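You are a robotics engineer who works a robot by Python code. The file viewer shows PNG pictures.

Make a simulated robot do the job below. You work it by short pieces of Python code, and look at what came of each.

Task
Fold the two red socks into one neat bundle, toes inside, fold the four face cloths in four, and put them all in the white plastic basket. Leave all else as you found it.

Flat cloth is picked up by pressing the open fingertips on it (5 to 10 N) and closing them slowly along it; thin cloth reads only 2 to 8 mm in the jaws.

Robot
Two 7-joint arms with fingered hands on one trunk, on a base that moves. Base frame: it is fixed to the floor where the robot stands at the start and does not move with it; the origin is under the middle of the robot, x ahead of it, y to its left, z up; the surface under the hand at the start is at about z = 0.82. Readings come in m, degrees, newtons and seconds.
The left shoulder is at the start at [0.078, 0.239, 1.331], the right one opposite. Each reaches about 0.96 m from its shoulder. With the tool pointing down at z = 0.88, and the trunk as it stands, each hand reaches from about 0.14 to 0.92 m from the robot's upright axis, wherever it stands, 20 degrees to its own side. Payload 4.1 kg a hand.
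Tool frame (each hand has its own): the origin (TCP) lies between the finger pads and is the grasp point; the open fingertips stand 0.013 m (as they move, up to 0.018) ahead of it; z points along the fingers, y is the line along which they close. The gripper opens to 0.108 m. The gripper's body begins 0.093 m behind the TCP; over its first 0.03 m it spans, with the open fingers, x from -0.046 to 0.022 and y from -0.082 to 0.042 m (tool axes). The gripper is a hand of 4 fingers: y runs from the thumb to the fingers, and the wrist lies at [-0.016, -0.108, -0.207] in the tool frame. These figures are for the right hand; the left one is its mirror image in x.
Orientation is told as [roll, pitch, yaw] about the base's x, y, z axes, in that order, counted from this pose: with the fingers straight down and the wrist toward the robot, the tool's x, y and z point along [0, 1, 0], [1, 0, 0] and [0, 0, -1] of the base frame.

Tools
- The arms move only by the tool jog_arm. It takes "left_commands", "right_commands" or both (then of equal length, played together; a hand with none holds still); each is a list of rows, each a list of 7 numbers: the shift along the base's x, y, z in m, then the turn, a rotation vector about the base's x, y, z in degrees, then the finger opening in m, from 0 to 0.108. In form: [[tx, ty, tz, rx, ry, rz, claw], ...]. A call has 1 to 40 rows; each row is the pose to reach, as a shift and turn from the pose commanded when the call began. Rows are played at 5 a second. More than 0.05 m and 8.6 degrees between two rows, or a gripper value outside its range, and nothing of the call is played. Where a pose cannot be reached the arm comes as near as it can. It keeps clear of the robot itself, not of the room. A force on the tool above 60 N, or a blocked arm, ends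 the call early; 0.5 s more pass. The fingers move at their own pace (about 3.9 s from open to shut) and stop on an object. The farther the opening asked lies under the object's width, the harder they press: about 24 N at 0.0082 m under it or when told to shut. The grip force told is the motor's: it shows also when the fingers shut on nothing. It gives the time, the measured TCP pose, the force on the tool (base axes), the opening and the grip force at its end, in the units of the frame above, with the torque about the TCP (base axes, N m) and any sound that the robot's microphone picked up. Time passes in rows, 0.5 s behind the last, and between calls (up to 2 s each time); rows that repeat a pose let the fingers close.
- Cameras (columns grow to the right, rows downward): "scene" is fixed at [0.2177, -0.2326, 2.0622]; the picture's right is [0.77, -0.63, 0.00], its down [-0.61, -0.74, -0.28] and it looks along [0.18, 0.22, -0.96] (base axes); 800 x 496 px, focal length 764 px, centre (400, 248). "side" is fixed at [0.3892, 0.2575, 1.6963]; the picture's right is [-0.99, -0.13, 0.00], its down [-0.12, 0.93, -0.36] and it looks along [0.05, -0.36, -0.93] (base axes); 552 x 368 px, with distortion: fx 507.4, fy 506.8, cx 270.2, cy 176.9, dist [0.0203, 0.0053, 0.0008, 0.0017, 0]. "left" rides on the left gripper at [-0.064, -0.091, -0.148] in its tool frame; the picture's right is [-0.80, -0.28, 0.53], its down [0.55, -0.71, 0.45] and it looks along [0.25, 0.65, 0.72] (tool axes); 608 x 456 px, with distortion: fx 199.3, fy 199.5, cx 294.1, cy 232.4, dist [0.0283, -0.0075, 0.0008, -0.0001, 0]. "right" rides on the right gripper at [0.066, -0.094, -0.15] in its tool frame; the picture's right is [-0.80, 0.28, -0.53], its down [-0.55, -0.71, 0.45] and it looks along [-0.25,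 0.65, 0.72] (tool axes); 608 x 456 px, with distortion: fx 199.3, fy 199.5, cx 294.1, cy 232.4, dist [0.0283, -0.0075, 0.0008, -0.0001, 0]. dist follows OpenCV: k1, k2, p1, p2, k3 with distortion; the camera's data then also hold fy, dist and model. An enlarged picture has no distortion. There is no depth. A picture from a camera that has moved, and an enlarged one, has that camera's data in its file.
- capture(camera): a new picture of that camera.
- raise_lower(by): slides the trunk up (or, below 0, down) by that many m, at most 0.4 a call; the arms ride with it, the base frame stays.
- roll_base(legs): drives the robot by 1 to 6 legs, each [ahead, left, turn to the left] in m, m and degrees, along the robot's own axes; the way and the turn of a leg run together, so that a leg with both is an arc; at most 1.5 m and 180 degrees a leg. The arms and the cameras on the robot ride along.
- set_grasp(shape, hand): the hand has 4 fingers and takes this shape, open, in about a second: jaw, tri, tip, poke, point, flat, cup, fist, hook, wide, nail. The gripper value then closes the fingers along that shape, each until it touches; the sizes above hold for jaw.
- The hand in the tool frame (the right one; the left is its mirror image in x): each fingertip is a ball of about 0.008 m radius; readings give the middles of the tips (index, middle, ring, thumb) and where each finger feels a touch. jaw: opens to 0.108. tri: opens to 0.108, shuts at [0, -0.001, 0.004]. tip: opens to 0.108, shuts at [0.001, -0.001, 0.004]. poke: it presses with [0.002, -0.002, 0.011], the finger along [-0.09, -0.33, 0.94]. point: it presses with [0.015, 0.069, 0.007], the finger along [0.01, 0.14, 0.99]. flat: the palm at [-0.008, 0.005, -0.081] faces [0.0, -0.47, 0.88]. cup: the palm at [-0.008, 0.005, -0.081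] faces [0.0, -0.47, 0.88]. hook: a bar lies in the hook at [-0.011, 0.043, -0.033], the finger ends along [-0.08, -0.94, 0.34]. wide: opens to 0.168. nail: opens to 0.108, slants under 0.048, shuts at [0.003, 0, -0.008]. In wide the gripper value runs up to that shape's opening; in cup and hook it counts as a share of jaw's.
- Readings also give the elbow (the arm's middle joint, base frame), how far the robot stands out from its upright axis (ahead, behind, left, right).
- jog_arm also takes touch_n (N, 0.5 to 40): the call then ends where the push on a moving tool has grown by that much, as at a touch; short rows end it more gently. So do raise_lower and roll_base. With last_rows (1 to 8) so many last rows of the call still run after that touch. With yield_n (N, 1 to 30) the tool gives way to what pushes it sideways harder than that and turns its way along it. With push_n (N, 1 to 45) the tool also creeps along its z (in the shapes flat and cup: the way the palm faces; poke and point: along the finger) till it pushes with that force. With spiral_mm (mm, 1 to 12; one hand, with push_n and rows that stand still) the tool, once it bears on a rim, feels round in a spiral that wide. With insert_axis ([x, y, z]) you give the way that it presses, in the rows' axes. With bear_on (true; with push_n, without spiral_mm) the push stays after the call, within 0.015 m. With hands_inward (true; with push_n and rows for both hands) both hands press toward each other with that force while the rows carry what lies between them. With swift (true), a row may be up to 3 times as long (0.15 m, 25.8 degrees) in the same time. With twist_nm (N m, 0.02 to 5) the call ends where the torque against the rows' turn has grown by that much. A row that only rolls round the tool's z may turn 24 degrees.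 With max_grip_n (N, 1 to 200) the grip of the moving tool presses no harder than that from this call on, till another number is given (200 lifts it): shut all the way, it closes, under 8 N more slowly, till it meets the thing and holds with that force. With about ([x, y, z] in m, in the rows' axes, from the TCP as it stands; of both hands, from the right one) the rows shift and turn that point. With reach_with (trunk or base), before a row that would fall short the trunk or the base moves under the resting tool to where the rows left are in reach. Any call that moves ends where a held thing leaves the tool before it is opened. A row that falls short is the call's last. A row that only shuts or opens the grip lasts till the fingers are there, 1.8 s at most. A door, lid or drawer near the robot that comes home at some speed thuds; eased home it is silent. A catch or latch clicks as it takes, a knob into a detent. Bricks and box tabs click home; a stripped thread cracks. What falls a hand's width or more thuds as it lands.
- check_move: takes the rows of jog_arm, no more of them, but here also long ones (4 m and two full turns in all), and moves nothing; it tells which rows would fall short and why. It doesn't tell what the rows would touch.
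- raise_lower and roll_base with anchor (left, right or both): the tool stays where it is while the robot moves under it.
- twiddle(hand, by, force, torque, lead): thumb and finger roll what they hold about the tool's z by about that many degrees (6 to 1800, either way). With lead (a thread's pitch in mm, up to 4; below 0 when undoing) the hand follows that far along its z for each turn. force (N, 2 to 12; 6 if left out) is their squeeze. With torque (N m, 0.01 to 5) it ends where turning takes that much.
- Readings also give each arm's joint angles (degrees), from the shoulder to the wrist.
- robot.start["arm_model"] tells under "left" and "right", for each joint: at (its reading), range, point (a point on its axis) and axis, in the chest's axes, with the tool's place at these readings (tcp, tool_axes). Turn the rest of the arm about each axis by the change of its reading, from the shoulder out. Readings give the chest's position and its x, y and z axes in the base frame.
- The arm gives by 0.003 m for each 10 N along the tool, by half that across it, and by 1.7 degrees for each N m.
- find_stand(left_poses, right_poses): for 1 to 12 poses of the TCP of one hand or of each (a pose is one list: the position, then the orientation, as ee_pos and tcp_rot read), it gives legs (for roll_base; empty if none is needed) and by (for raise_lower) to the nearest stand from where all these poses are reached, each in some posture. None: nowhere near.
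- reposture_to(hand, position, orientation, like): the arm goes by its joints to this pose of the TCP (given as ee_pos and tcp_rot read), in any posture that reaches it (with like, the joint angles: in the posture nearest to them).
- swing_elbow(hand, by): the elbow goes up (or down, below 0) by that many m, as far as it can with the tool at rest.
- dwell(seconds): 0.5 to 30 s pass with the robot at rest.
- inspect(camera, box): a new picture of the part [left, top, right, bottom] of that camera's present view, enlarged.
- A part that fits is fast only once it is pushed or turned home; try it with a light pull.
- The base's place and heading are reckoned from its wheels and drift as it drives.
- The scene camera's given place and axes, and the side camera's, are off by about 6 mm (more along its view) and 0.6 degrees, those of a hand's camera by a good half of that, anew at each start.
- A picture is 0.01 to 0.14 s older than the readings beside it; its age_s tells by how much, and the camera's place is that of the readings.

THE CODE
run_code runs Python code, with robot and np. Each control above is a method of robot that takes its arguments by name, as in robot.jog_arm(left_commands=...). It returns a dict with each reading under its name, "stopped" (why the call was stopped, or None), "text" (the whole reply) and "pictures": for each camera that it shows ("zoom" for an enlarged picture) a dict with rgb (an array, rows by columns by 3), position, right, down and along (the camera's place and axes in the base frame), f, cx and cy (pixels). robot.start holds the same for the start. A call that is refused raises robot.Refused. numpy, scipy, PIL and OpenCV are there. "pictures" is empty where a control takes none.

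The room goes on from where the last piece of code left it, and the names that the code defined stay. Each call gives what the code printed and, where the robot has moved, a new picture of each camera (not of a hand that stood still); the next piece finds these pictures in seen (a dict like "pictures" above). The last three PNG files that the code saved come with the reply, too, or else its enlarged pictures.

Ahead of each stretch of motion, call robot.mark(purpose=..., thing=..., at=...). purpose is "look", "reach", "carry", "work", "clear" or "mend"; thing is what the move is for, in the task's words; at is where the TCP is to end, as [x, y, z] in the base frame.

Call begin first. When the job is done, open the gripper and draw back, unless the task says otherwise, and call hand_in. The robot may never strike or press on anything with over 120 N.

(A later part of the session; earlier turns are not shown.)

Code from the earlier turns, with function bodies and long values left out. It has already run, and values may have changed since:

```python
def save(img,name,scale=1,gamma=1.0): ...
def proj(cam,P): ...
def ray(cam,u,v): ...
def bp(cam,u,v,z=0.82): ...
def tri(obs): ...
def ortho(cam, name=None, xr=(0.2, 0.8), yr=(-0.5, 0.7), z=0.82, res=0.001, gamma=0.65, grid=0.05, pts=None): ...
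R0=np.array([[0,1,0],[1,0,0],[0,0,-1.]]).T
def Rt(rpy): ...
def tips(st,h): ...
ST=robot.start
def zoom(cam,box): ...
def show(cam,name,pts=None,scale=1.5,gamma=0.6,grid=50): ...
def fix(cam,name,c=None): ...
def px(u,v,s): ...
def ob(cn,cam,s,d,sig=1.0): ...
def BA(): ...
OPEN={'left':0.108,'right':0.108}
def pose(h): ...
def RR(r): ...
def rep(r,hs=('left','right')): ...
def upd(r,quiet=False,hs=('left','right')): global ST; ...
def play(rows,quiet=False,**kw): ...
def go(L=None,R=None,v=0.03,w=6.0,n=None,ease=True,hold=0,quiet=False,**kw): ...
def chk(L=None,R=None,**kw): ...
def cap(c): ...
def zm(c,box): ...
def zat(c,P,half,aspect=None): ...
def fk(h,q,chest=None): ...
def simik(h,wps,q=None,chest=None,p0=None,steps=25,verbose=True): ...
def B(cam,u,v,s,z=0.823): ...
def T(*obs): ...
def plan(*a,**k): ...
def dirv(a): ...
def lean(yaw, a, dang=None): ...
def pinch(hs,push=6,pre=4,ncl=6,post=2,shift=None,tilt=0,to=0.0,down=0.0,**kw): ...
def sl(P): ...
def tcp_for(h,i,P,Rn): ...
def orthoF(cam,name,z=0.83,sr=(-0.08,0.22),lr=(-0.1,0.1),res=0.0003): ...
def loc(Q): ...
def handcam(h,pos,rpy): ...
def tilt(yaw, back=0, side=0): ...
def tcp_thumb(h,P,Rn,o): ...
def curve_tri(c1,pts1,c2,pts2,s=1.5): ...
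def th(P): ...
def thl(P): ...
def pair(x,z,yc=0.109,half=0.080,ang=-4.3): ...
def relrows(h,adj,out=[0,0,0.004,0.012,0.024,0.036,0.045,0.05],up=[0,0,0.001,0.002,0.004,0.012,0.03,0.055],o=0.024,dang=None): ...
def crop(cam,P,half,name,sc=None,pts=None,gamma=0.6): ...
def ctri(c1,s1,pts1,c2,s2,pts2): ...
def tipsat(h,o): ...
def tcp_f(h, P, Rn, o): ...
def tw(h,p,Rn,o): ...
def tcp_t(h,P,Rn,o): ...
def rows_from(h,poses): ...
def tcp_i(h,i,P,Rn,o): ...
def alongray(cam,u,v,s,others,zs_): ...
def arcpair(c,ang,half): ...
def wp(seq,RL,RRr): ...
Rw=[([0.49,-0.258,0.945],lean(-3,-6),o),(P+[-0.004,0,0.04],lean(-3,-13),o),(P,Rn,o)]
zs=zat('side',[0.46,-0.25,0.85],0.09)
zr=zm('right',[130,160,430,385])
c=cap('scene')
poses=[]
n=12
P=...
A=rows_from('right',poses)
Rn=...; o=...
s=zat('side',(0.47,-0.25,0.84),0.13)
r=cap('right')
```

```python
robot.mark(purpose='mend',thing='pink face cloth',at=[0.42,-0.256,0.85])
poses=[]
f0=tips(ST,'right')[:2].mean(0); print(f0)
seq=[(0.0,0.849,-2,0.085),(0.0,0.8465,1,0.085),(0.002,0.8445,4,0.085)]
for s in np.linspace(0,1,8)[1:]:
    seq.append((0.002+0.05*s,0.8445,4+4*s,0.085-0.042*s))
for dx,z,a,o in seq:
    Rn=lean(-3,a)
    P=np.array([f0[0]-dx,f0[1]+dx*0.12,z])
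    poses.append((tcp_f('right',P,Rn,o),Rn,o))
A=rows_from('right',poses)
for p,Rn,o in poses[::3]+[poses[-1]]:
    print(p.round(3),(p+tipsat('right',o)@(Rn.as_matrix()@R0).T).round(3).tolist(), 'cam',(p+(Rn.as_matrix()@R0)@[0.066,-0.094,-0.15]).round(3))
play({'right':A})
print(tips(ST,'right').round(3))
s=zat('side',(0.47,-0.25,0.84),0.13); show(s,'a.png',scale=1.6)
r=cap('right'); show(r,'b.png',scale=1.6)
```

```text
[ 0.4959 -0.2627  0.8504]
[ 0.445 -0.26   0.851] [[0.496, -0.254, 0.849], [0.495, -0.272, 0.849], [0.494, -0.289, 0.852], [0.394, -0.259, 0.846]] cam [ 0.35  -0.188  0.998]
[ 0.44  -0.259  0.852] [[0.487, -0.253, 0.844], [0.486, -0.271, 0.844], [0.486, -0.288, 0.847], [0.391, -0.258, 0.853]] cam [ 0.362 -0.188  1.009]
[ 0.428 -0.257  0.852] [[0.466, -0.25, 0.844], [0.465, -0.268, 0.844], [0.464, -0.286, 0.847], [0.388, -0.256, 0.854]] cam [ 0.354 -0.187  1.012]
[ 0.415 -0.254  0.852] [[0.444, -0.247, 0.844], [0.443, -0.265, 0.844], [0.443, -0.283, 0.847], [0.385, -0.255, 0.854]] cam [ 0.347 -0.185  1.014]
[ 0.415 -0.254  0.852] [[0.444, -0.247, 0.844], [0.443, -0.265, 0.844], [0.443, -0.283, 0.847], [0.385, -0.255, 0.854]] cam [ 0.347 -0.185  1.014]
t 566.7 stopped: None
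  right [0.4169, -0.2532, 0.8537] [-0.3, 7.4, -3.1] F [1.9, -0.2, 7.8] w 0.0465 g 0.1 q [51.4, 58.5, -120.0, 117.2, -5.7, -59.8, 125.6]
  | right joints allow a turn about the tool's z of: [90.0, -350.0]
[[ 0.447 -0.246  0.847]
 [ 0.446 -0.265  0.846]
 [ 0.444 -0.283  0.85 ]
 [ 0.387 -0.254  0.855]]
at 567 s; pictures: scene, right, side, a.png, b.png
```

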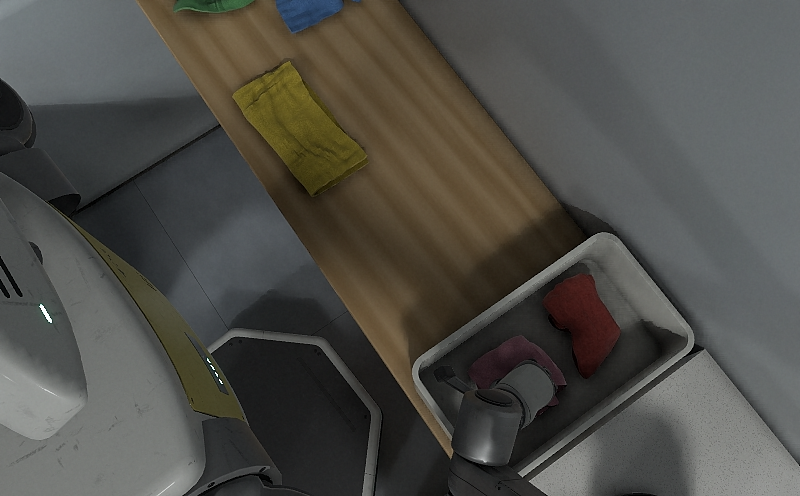

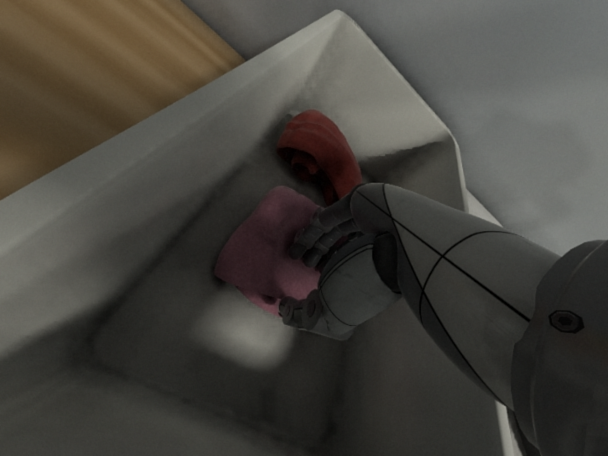

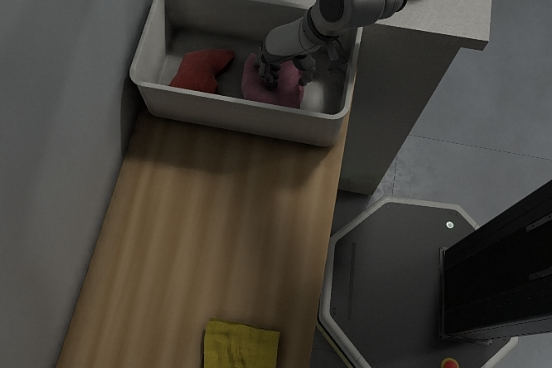

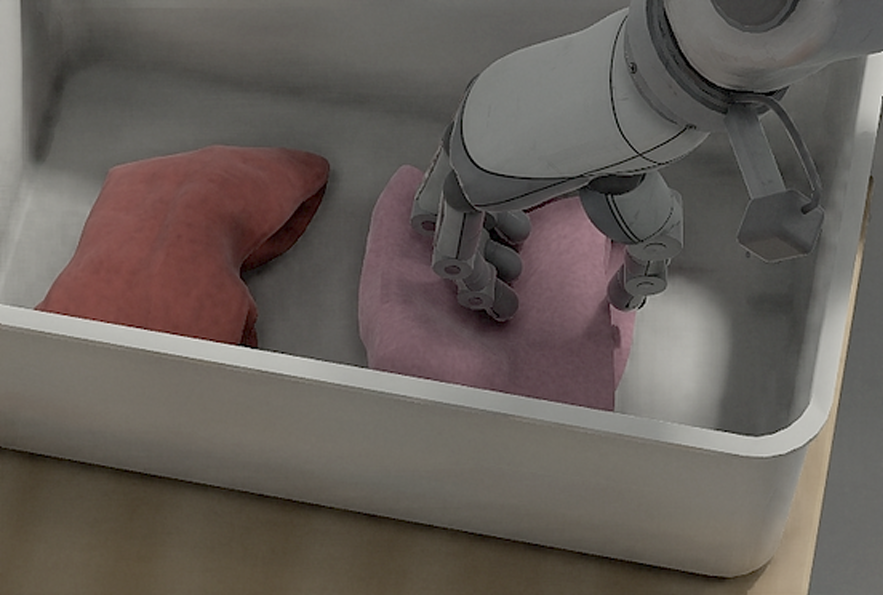

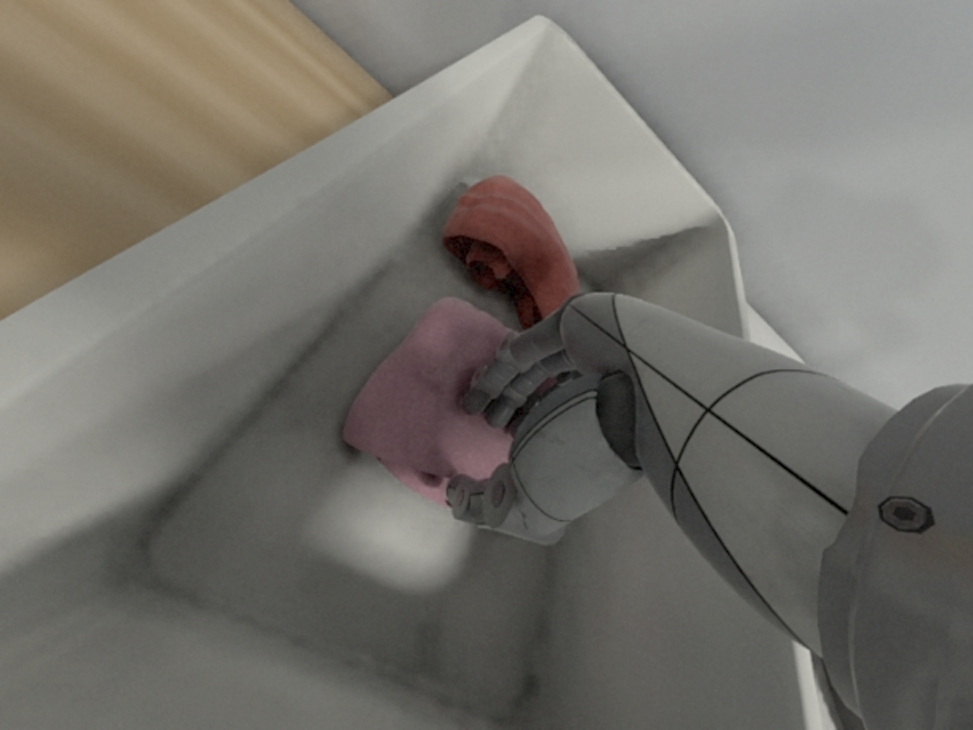

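```python
robot.mark(purpose='clear',thing='pink face cloth',at=[0.45,-0.10,1.03])
go(R=[((0.413,-0.253,0.875),lean(-3,6),0.0465),((0.415,-0.25,0.93),lean(0,4),0.0465),((0.43,-0.225,1.01),lean(10,0),0.055),((0.45,-0.10,1.03),lean(35,0),0.07)],v=0.03)
s=zat('side',(0.47,-0.25,0.84),0.13); show(s,'a.png',scale=1.6)
c=zat('scene',(0.47,-0.25,0.84),0.13); show(c,'b.png',scale=1.3)
r=cap('right'); show(r,'c.png',scale=1.6)
```

```text
t 570.1 stopped: None
  right [0.4486, -0.1, 1.0278] [-0.2, 0.7, 35.0] F [-1.1, 1.4, 0.6] w 0.07 g 0.0 q [75.9, 55.4, -121.2, 135.2, 1.4, -54.1, 100.7]
  | right joints allow a turn about the tool's z of: [90.0, -280.0]
at 570 s; pictures: scene, right, side, a.png, b.png, c.png
```

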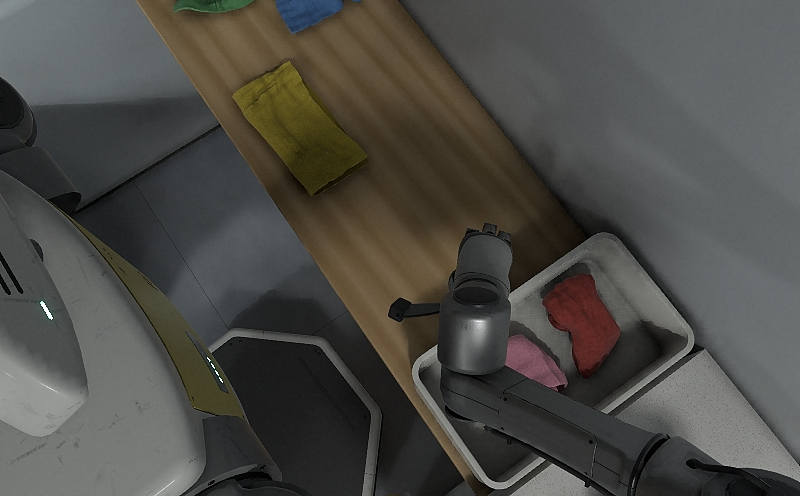

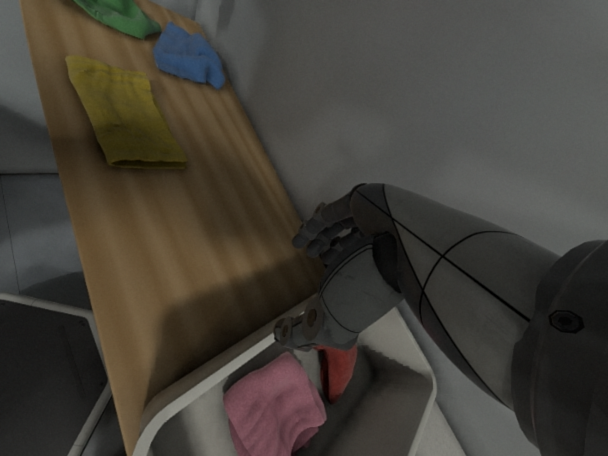

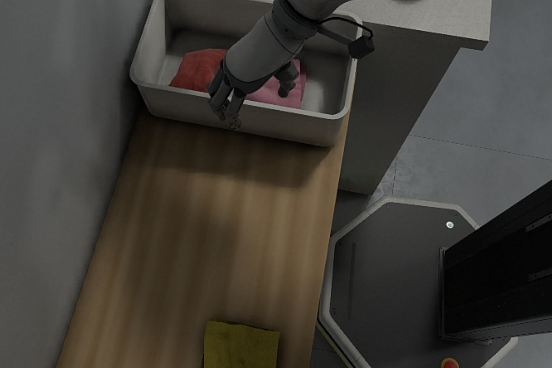

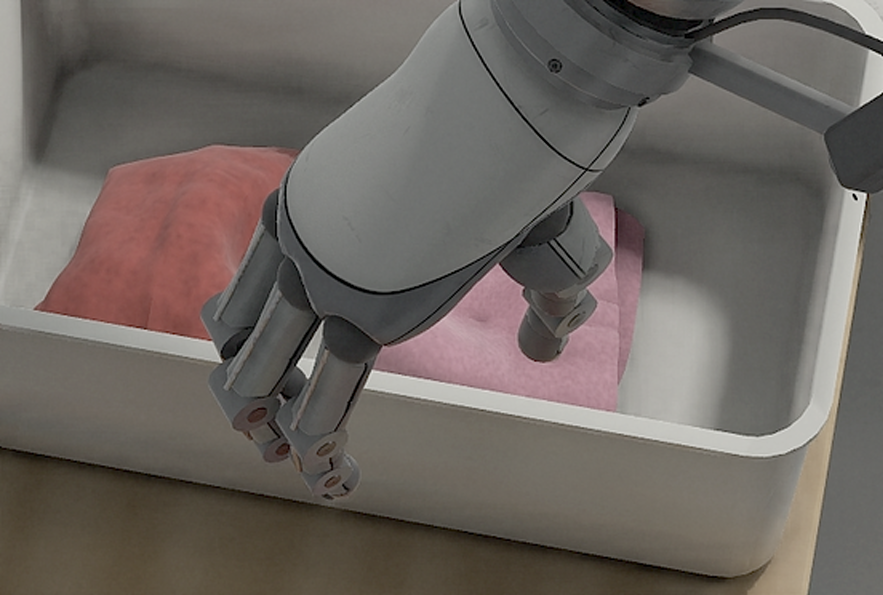

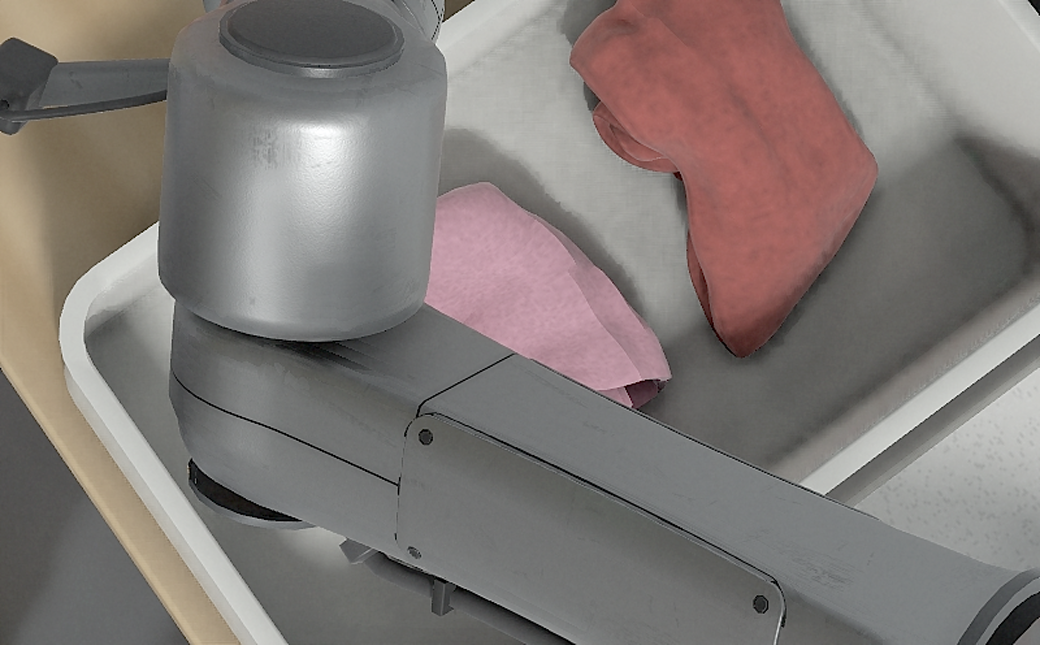

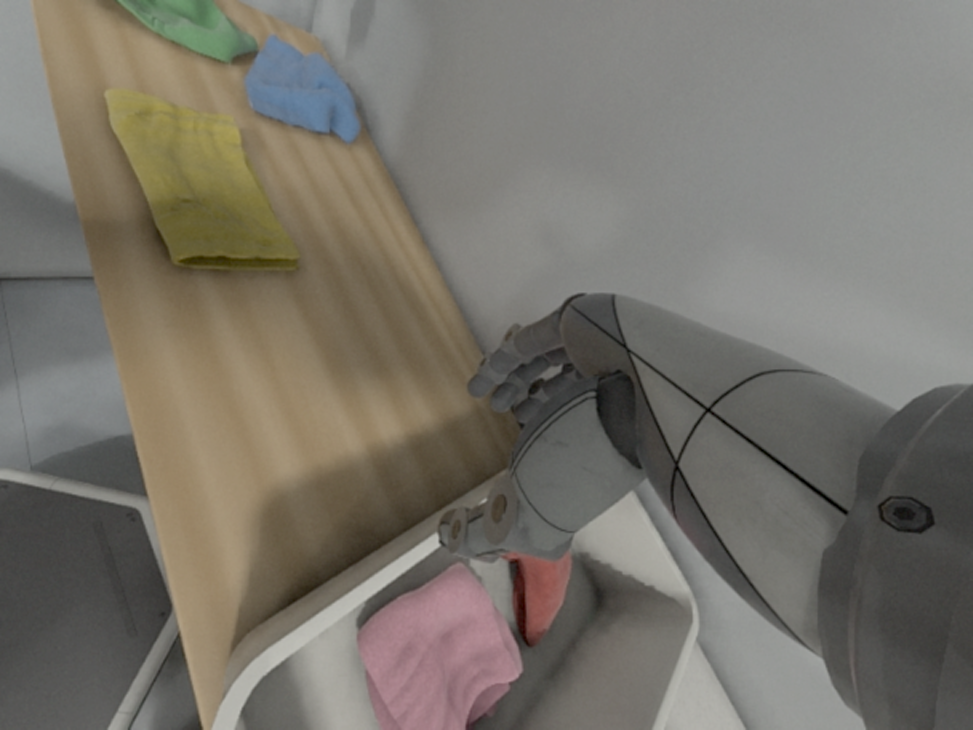

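```python
c=zat('scene',(0.44,0.32,0.82),0.16)
ortho(c,'a.png',xr=(0.32,0.58),yr=(0.14,0.50),z=0.826,res=0.0004,grid=0.02)
print(chk(R=[((0.44,0.15,0.95),lean(75,-2),0.092),((0.44,0.308,0.836),lean(90,-2),0.092)]))
simik('right',[((0.44,0.15,0.95),lean(75,-2)),((0.44,0.308,0.836),lean(90,-2))])
```

```text
17 rows
every row is in reach
right fingertips at the last pose, as now bent (base frame): [[0.43, 0.349, 0.834], [0.449, 0.35, 0.834], [0.467, 0.35, 0.837], [0.443, 0.265, 0.832]]
None
right [0.44 0.15 0.95] err 0.000 q [  79.   19. -119.  102.    7.  -26.   85.] elbow [ 0.465 -0.242  1.345] wrist [0.426 0.034 1.153]
right [0.44  0.308 0.836] err 0.000 q [  73.  -14. -132.   52.   20.    4.   76.] elbow [ 0.387 -0.061  1.255] wrist [0.456 0.193 1.039]
at 570 s; pictures: scene, side, a.png
```

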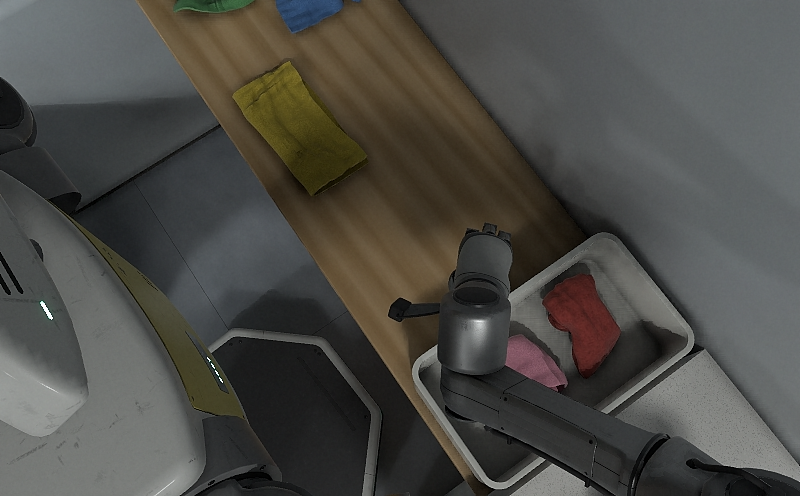

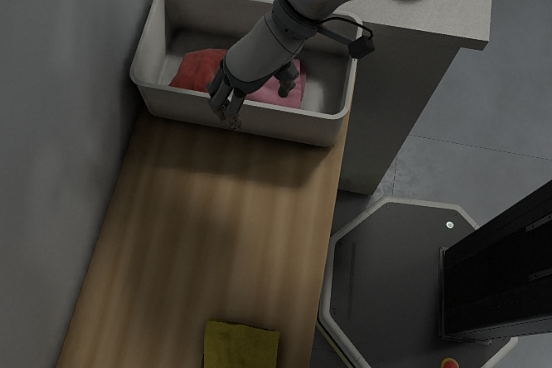

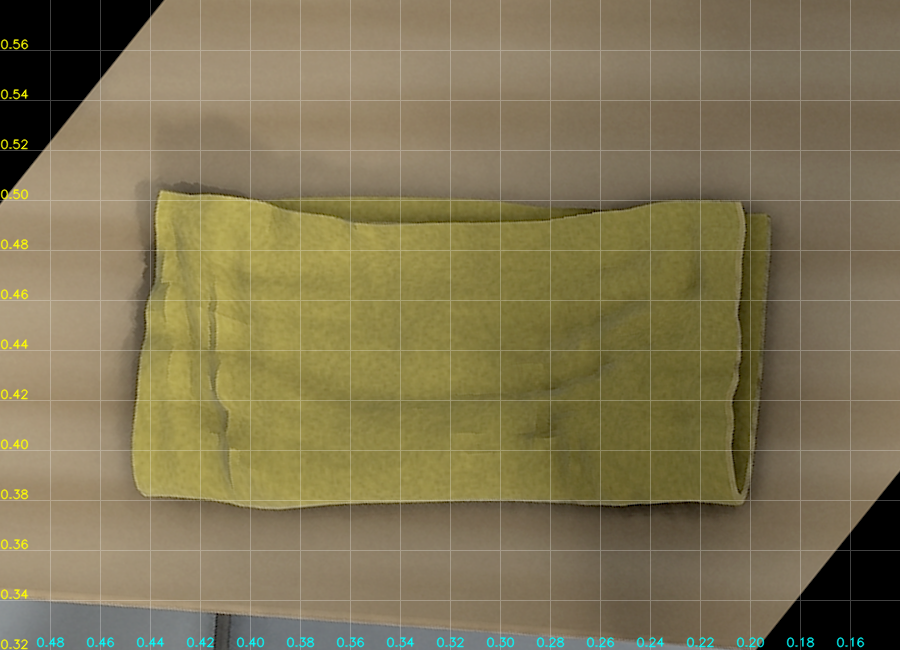

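```python
robot.mark(purpose='reach',thing='yellow face cloth',at=[0.437,0.307,0.836])
go(R=[((0.445,0.15,0.96),lean(75,-2),0.092),((0.437,0.295,0.875),lean(90,-2),0.092),((0.437,0.307,0.836),lean(90,-2),0.092)],v=0.035,w=6)
print(tips(ST,'right').round(3))
robot.mark(purpose='work',thing='yellow face cloth',at=[0.437,0.307,0.836])
pinch(['right'],push=8,pre=2,ncl=18,post=2,tilt=-3)
print(tips(ST,'right').round(3))
c=zat('scene',(0.44,0.32,0.84),0.14); show(c,'a.png',scale=1.2)
r=cap('right'); show(r,'b.png',scale=1.6)
l=cap('left'); show(l,'c.png',scale=1.6)
```

```text
t 573.6 stopped: None
  right [0.4368, 0.307, 0.8379] [0.5, -1.7, 90.2] F [-2.7, -1.6, 6.1] w 0.0955 g 10.3 q [73.5, -12.9, -131.1, 54.7, 23.4, 2.3, 72.5]
  | right joints allow a turn about the tool's z of: [60.0, 0.0]
[[0.428 0.361 0.834]
 [0.447 0.361 0.834]
 [0.465 0.361 0.839]
 [0.442 0.253 0.832]]
t 578.5 stopped: None
  right [0.437, 0.308, 0.8373] [0.5, -4.9, 90.0] F [-0.5, 0.8, 8.1] w 0.0164 g 23.9 q [69.5, -10.3, -125.7, 55.2, 19.5, 1.4, 68.8]
  | left_mean force: [-1.39, -0.68, 0.47]
  | right_mean force: [0.19, 0.1, 8.39]
  | right joints allow a turn about the tool's z of: [60.0, -10.0]
[[0.428 0.324 0.834]
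 [0.447 0.326 0.835]
 [0.465 0.322 0.837]
 [0.436 0.299 0.836]]
at 578 s; pictures: scene, right, side, a.png, b.png, c.png
```

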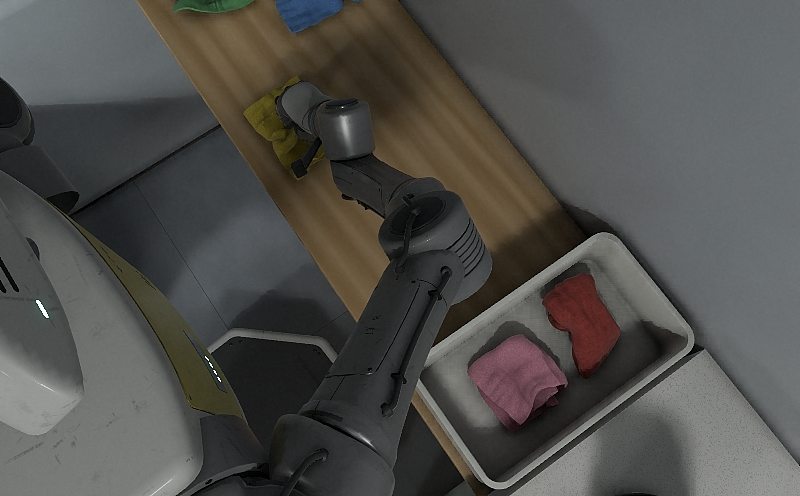

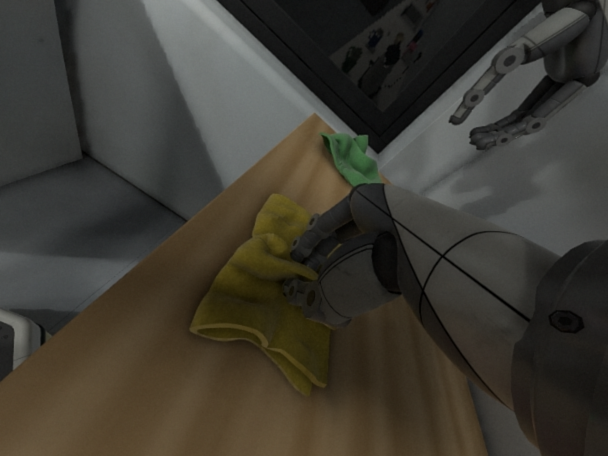

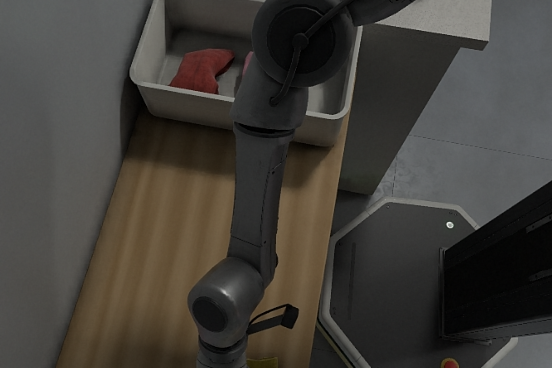

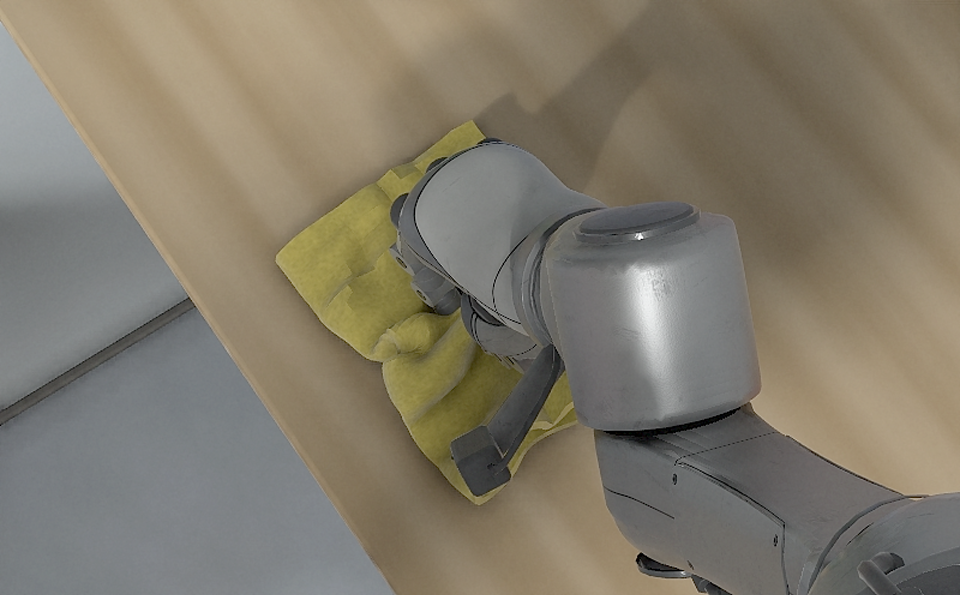

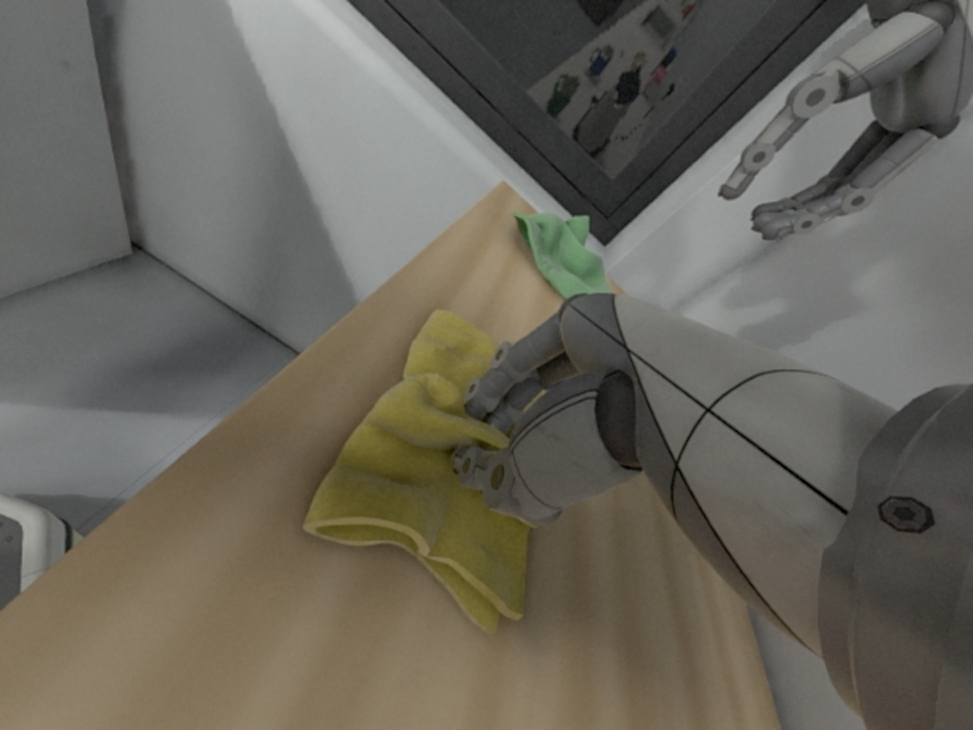

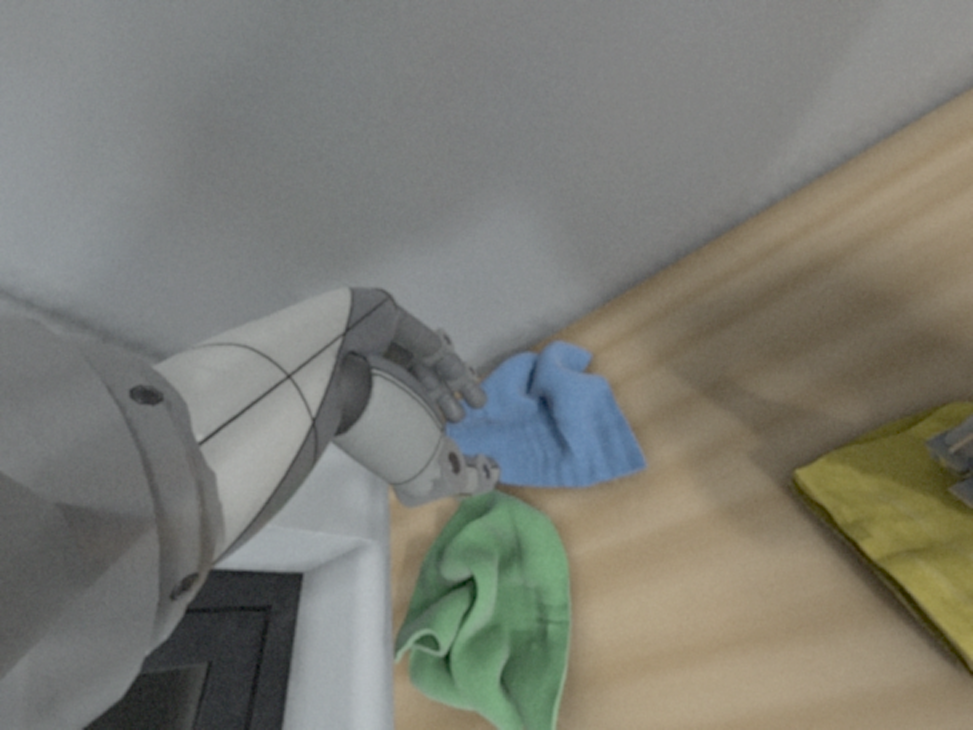

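```python
c=zat('scene',(0.46,-0.25,0.84),0.11); show(c,'a.png',scale=1.3); CP=c
ortho(c,'b.png',xr=(0.32,0.68),yr=(-0.38,-0.12),z=0.85,res=0.0004,grid=0.02)
```

```text
at 578 s; pictures: a.png, b.png
```

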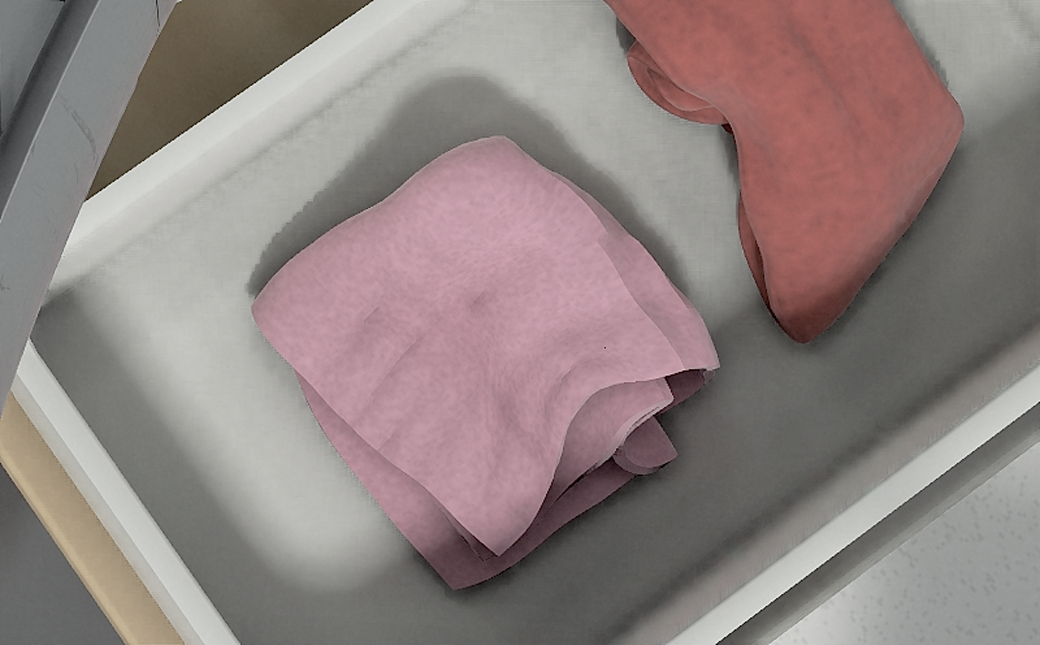

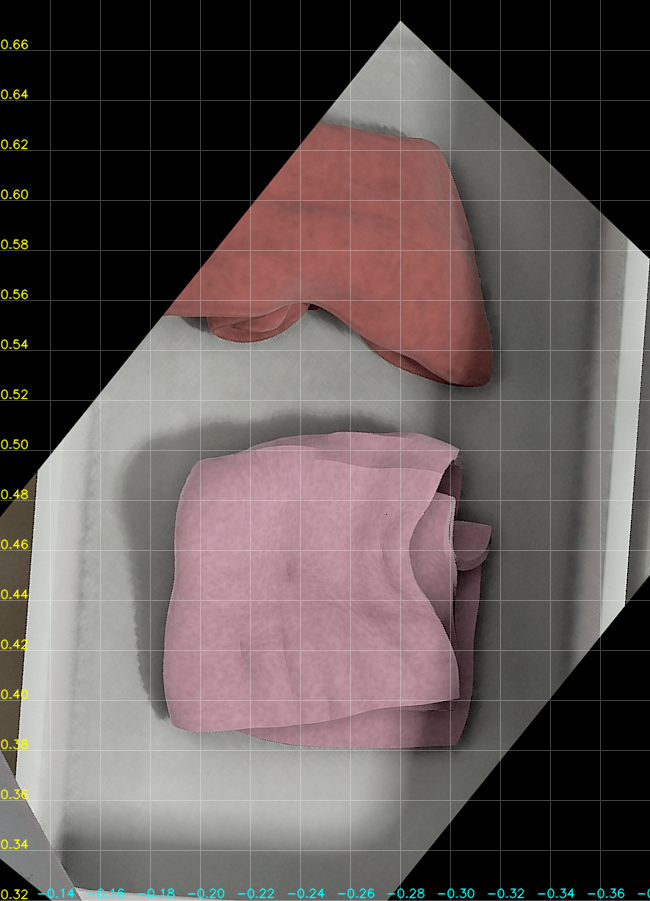

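```python
robot.mark(purpose='carry',thing='yellow face cloth',at=[0.47,0.12,1.02])
go(R=[((0.438,0.305,0.87),lean(90,-4),0),((0.445,0.28,0.95),lean(88,-2),0),((0.47,0.12,1.03),lean(72,0),0)],v=0.02,w=5,max_grip_n=14)
s=zat('side',(0.47,-0.25,0.84),0.13); show(s,'a.png',scale=1.6); SP=s
r=cap('right'); show(r,'b.png',scale=1.6)
s=zat('side',(0.47,0.12,0.96),0.12); show(s,'c.png',scale=1.6)
```

```text
t 582.4 stopped: None
  right [0.4698, 0.1184, 1.0276] [-0.3, 0.1, 72.2] F [-0.2, 0.2, -0.1] w 0.0123 g 14.1 q [86.3, 27.6, -114.5, 113.4, 22.3, -30.2, 74.5]
  | right joints allow a turn about the tool's z of: [130.0, -110.0]
at 584 s; pictures: scene, right, side, a.png, b.png, c.png
```

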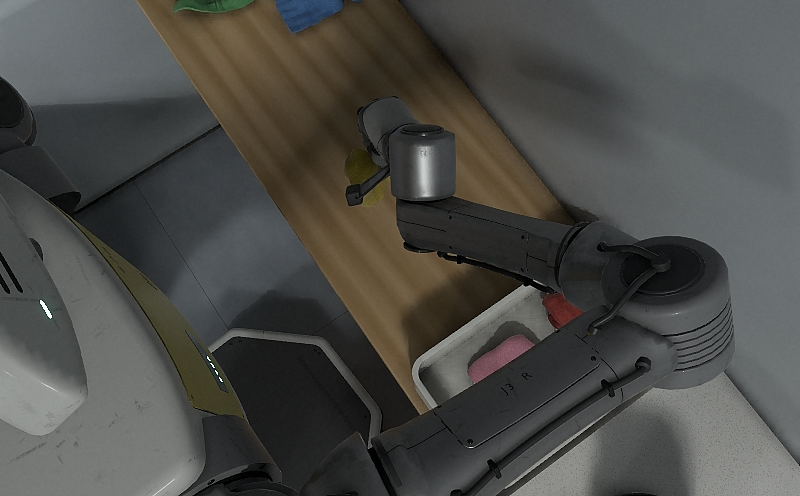

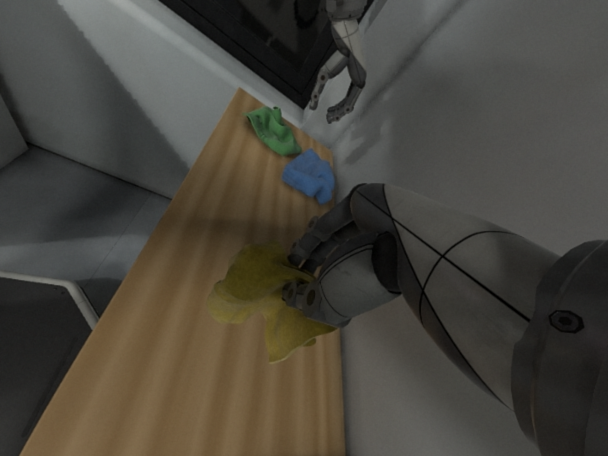

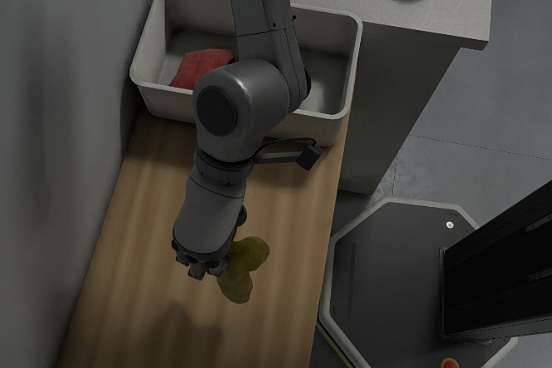

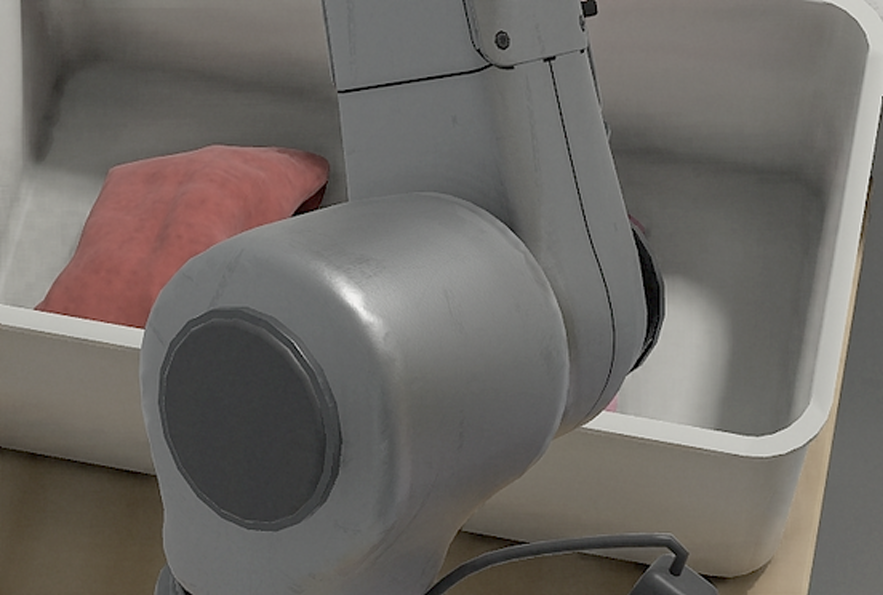

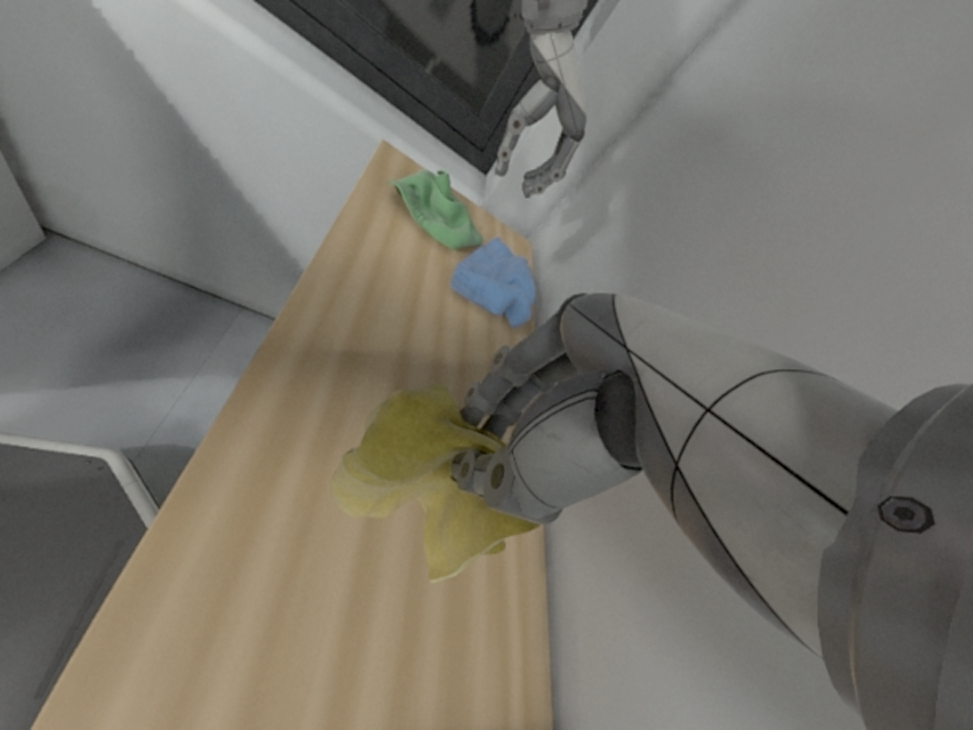

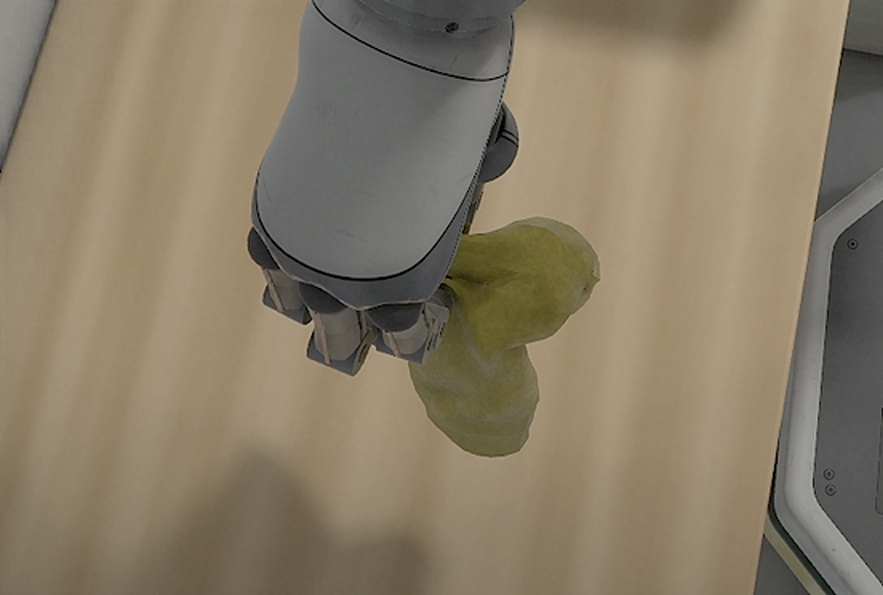

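```python
l=cap('left'); print(proj(l,(0.47,0.12,0.97))); show(l,'a.png',scale=1.4)
r=zat('right',(0.47,0.12,0.97),0.11); show(r,'b.png',scale=1.5)
c=zat('scene',(0.47,0.12,0.97),0.1); show(c,'c.png',scale=1.2)
```

```text
[1810.2334 -258.3239]
at 584 s; pictures: a.png, b.png, c.png
```

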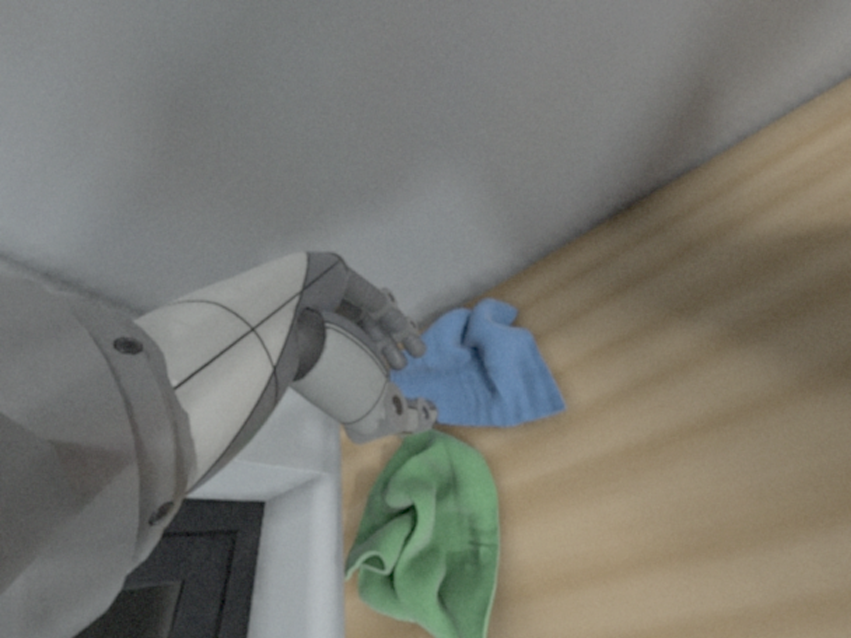

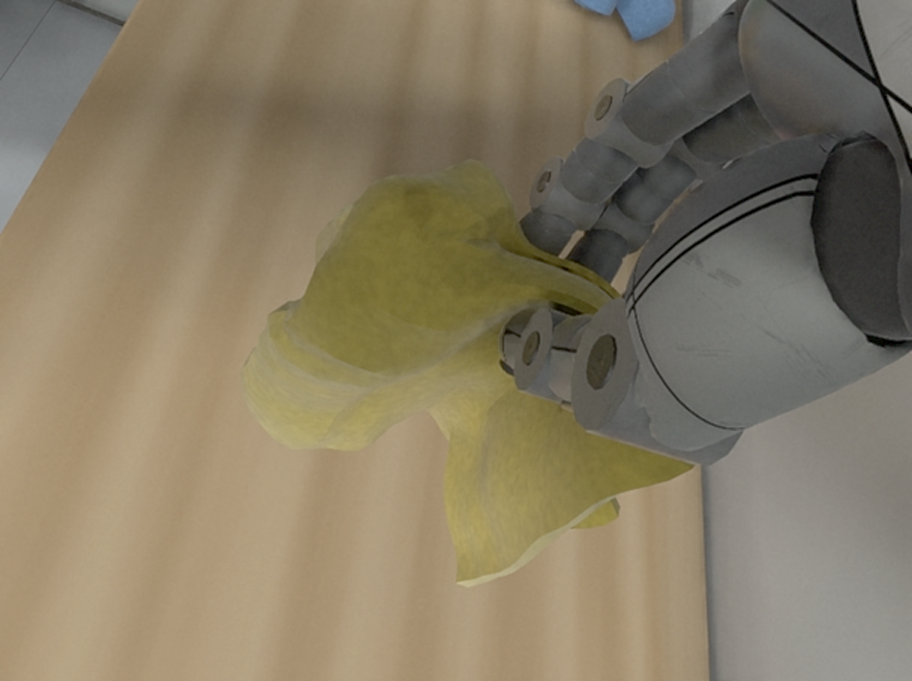

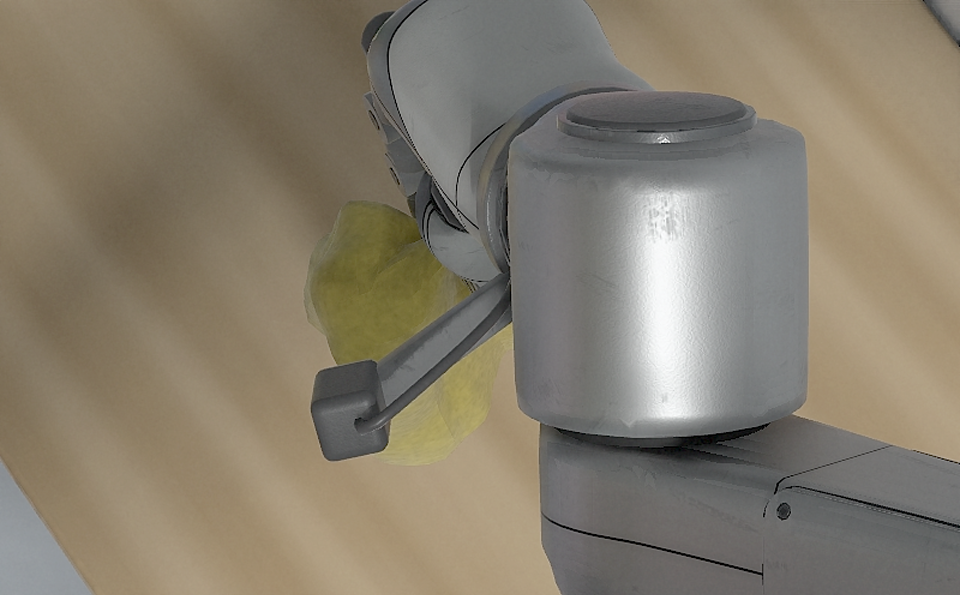

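```python
robot.mark(purpose='carry',thing='yellow face cloth',at=[0.467,-0.246,0.89])
W=[((0.49,-0.02,1.09),lean(55,0),0),((0.49,-0.15,1.105),lean(28,3),0),((0.465,-0.232,1.08),lean(6,12),0),((0.42,-0.24,1.02),lean(-3,16),0),((0.392,-0.24,0.985),lean(-4,24),0)]
simik('right',[(w[0],w[1]) for w in W])
go(R=W,v=0.022,w=4.5)
s=zat('side',(0.43,-0.25,0.9),0.13); show(s,'a.png',scale=1.6); S1=s
r=zat('right',(0.40,-0.24,0.92),0.11); show(r,'b.png',scale=1.5); R1=r
c=zat('scene',(0.43,-0.25,0.9),0.12); show(c,'c.png',scale=1.2); C1=c
```

```text
right [ 0.49 -0.02  1.09] err 0.000 q [  87.   50. -115.  129.   20.  -37.   81.] elbow [ 0.427 -0.416  1.46 ] wrist [ 0.441 -0.118  1.297]
right [ 0.49  -0.15   1.105] err 0.000 q [  84.   67. -116.  139.   20.  -50.   92.] elbow [ 0.357 -0.506  1.476] wrist [ 0.412 -0.21   1.317]
right [ 0.465 -0.232  1.08 ] err 0.000 q [  82.   74. -118.  141.   29.  -56.  101.] elbow [ 0.321 -0.535  1.48 ] wrist [ 0.404 -0.255  1.305]
right [ 0.42 -0.24  1.02] err 0.000 q [  73.   71. -119.  140.   23.  -62.  113.] elbow [ 0.325 -0.537  1.432] wrist [ 0.372 -0.254  1.249]
right [ 0.392 -0.24   0.985] err 0.000 q [  71.   68. -121.  138.   28.  -58.  111.] elbow [ 0.334 -0.529  1.416] wrist [ 0.376 -0.255  1.218]
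t 589.3 stopped: None
  right [0.3923, -0.2399, 0.9853] [0.0, 23.7, -4.4] F [-1.8, -1.0, 1.9] w 0.0091 g 13.2 q [70.7, 68.3, -120.4, 138.4, 27.7, -59.1, 112.2]
  | right joints allow a turn about the tool's z of: [80.0, -360.0]
at 591 s; pictures: scene, right, side, a.png, b.png, c.png
```

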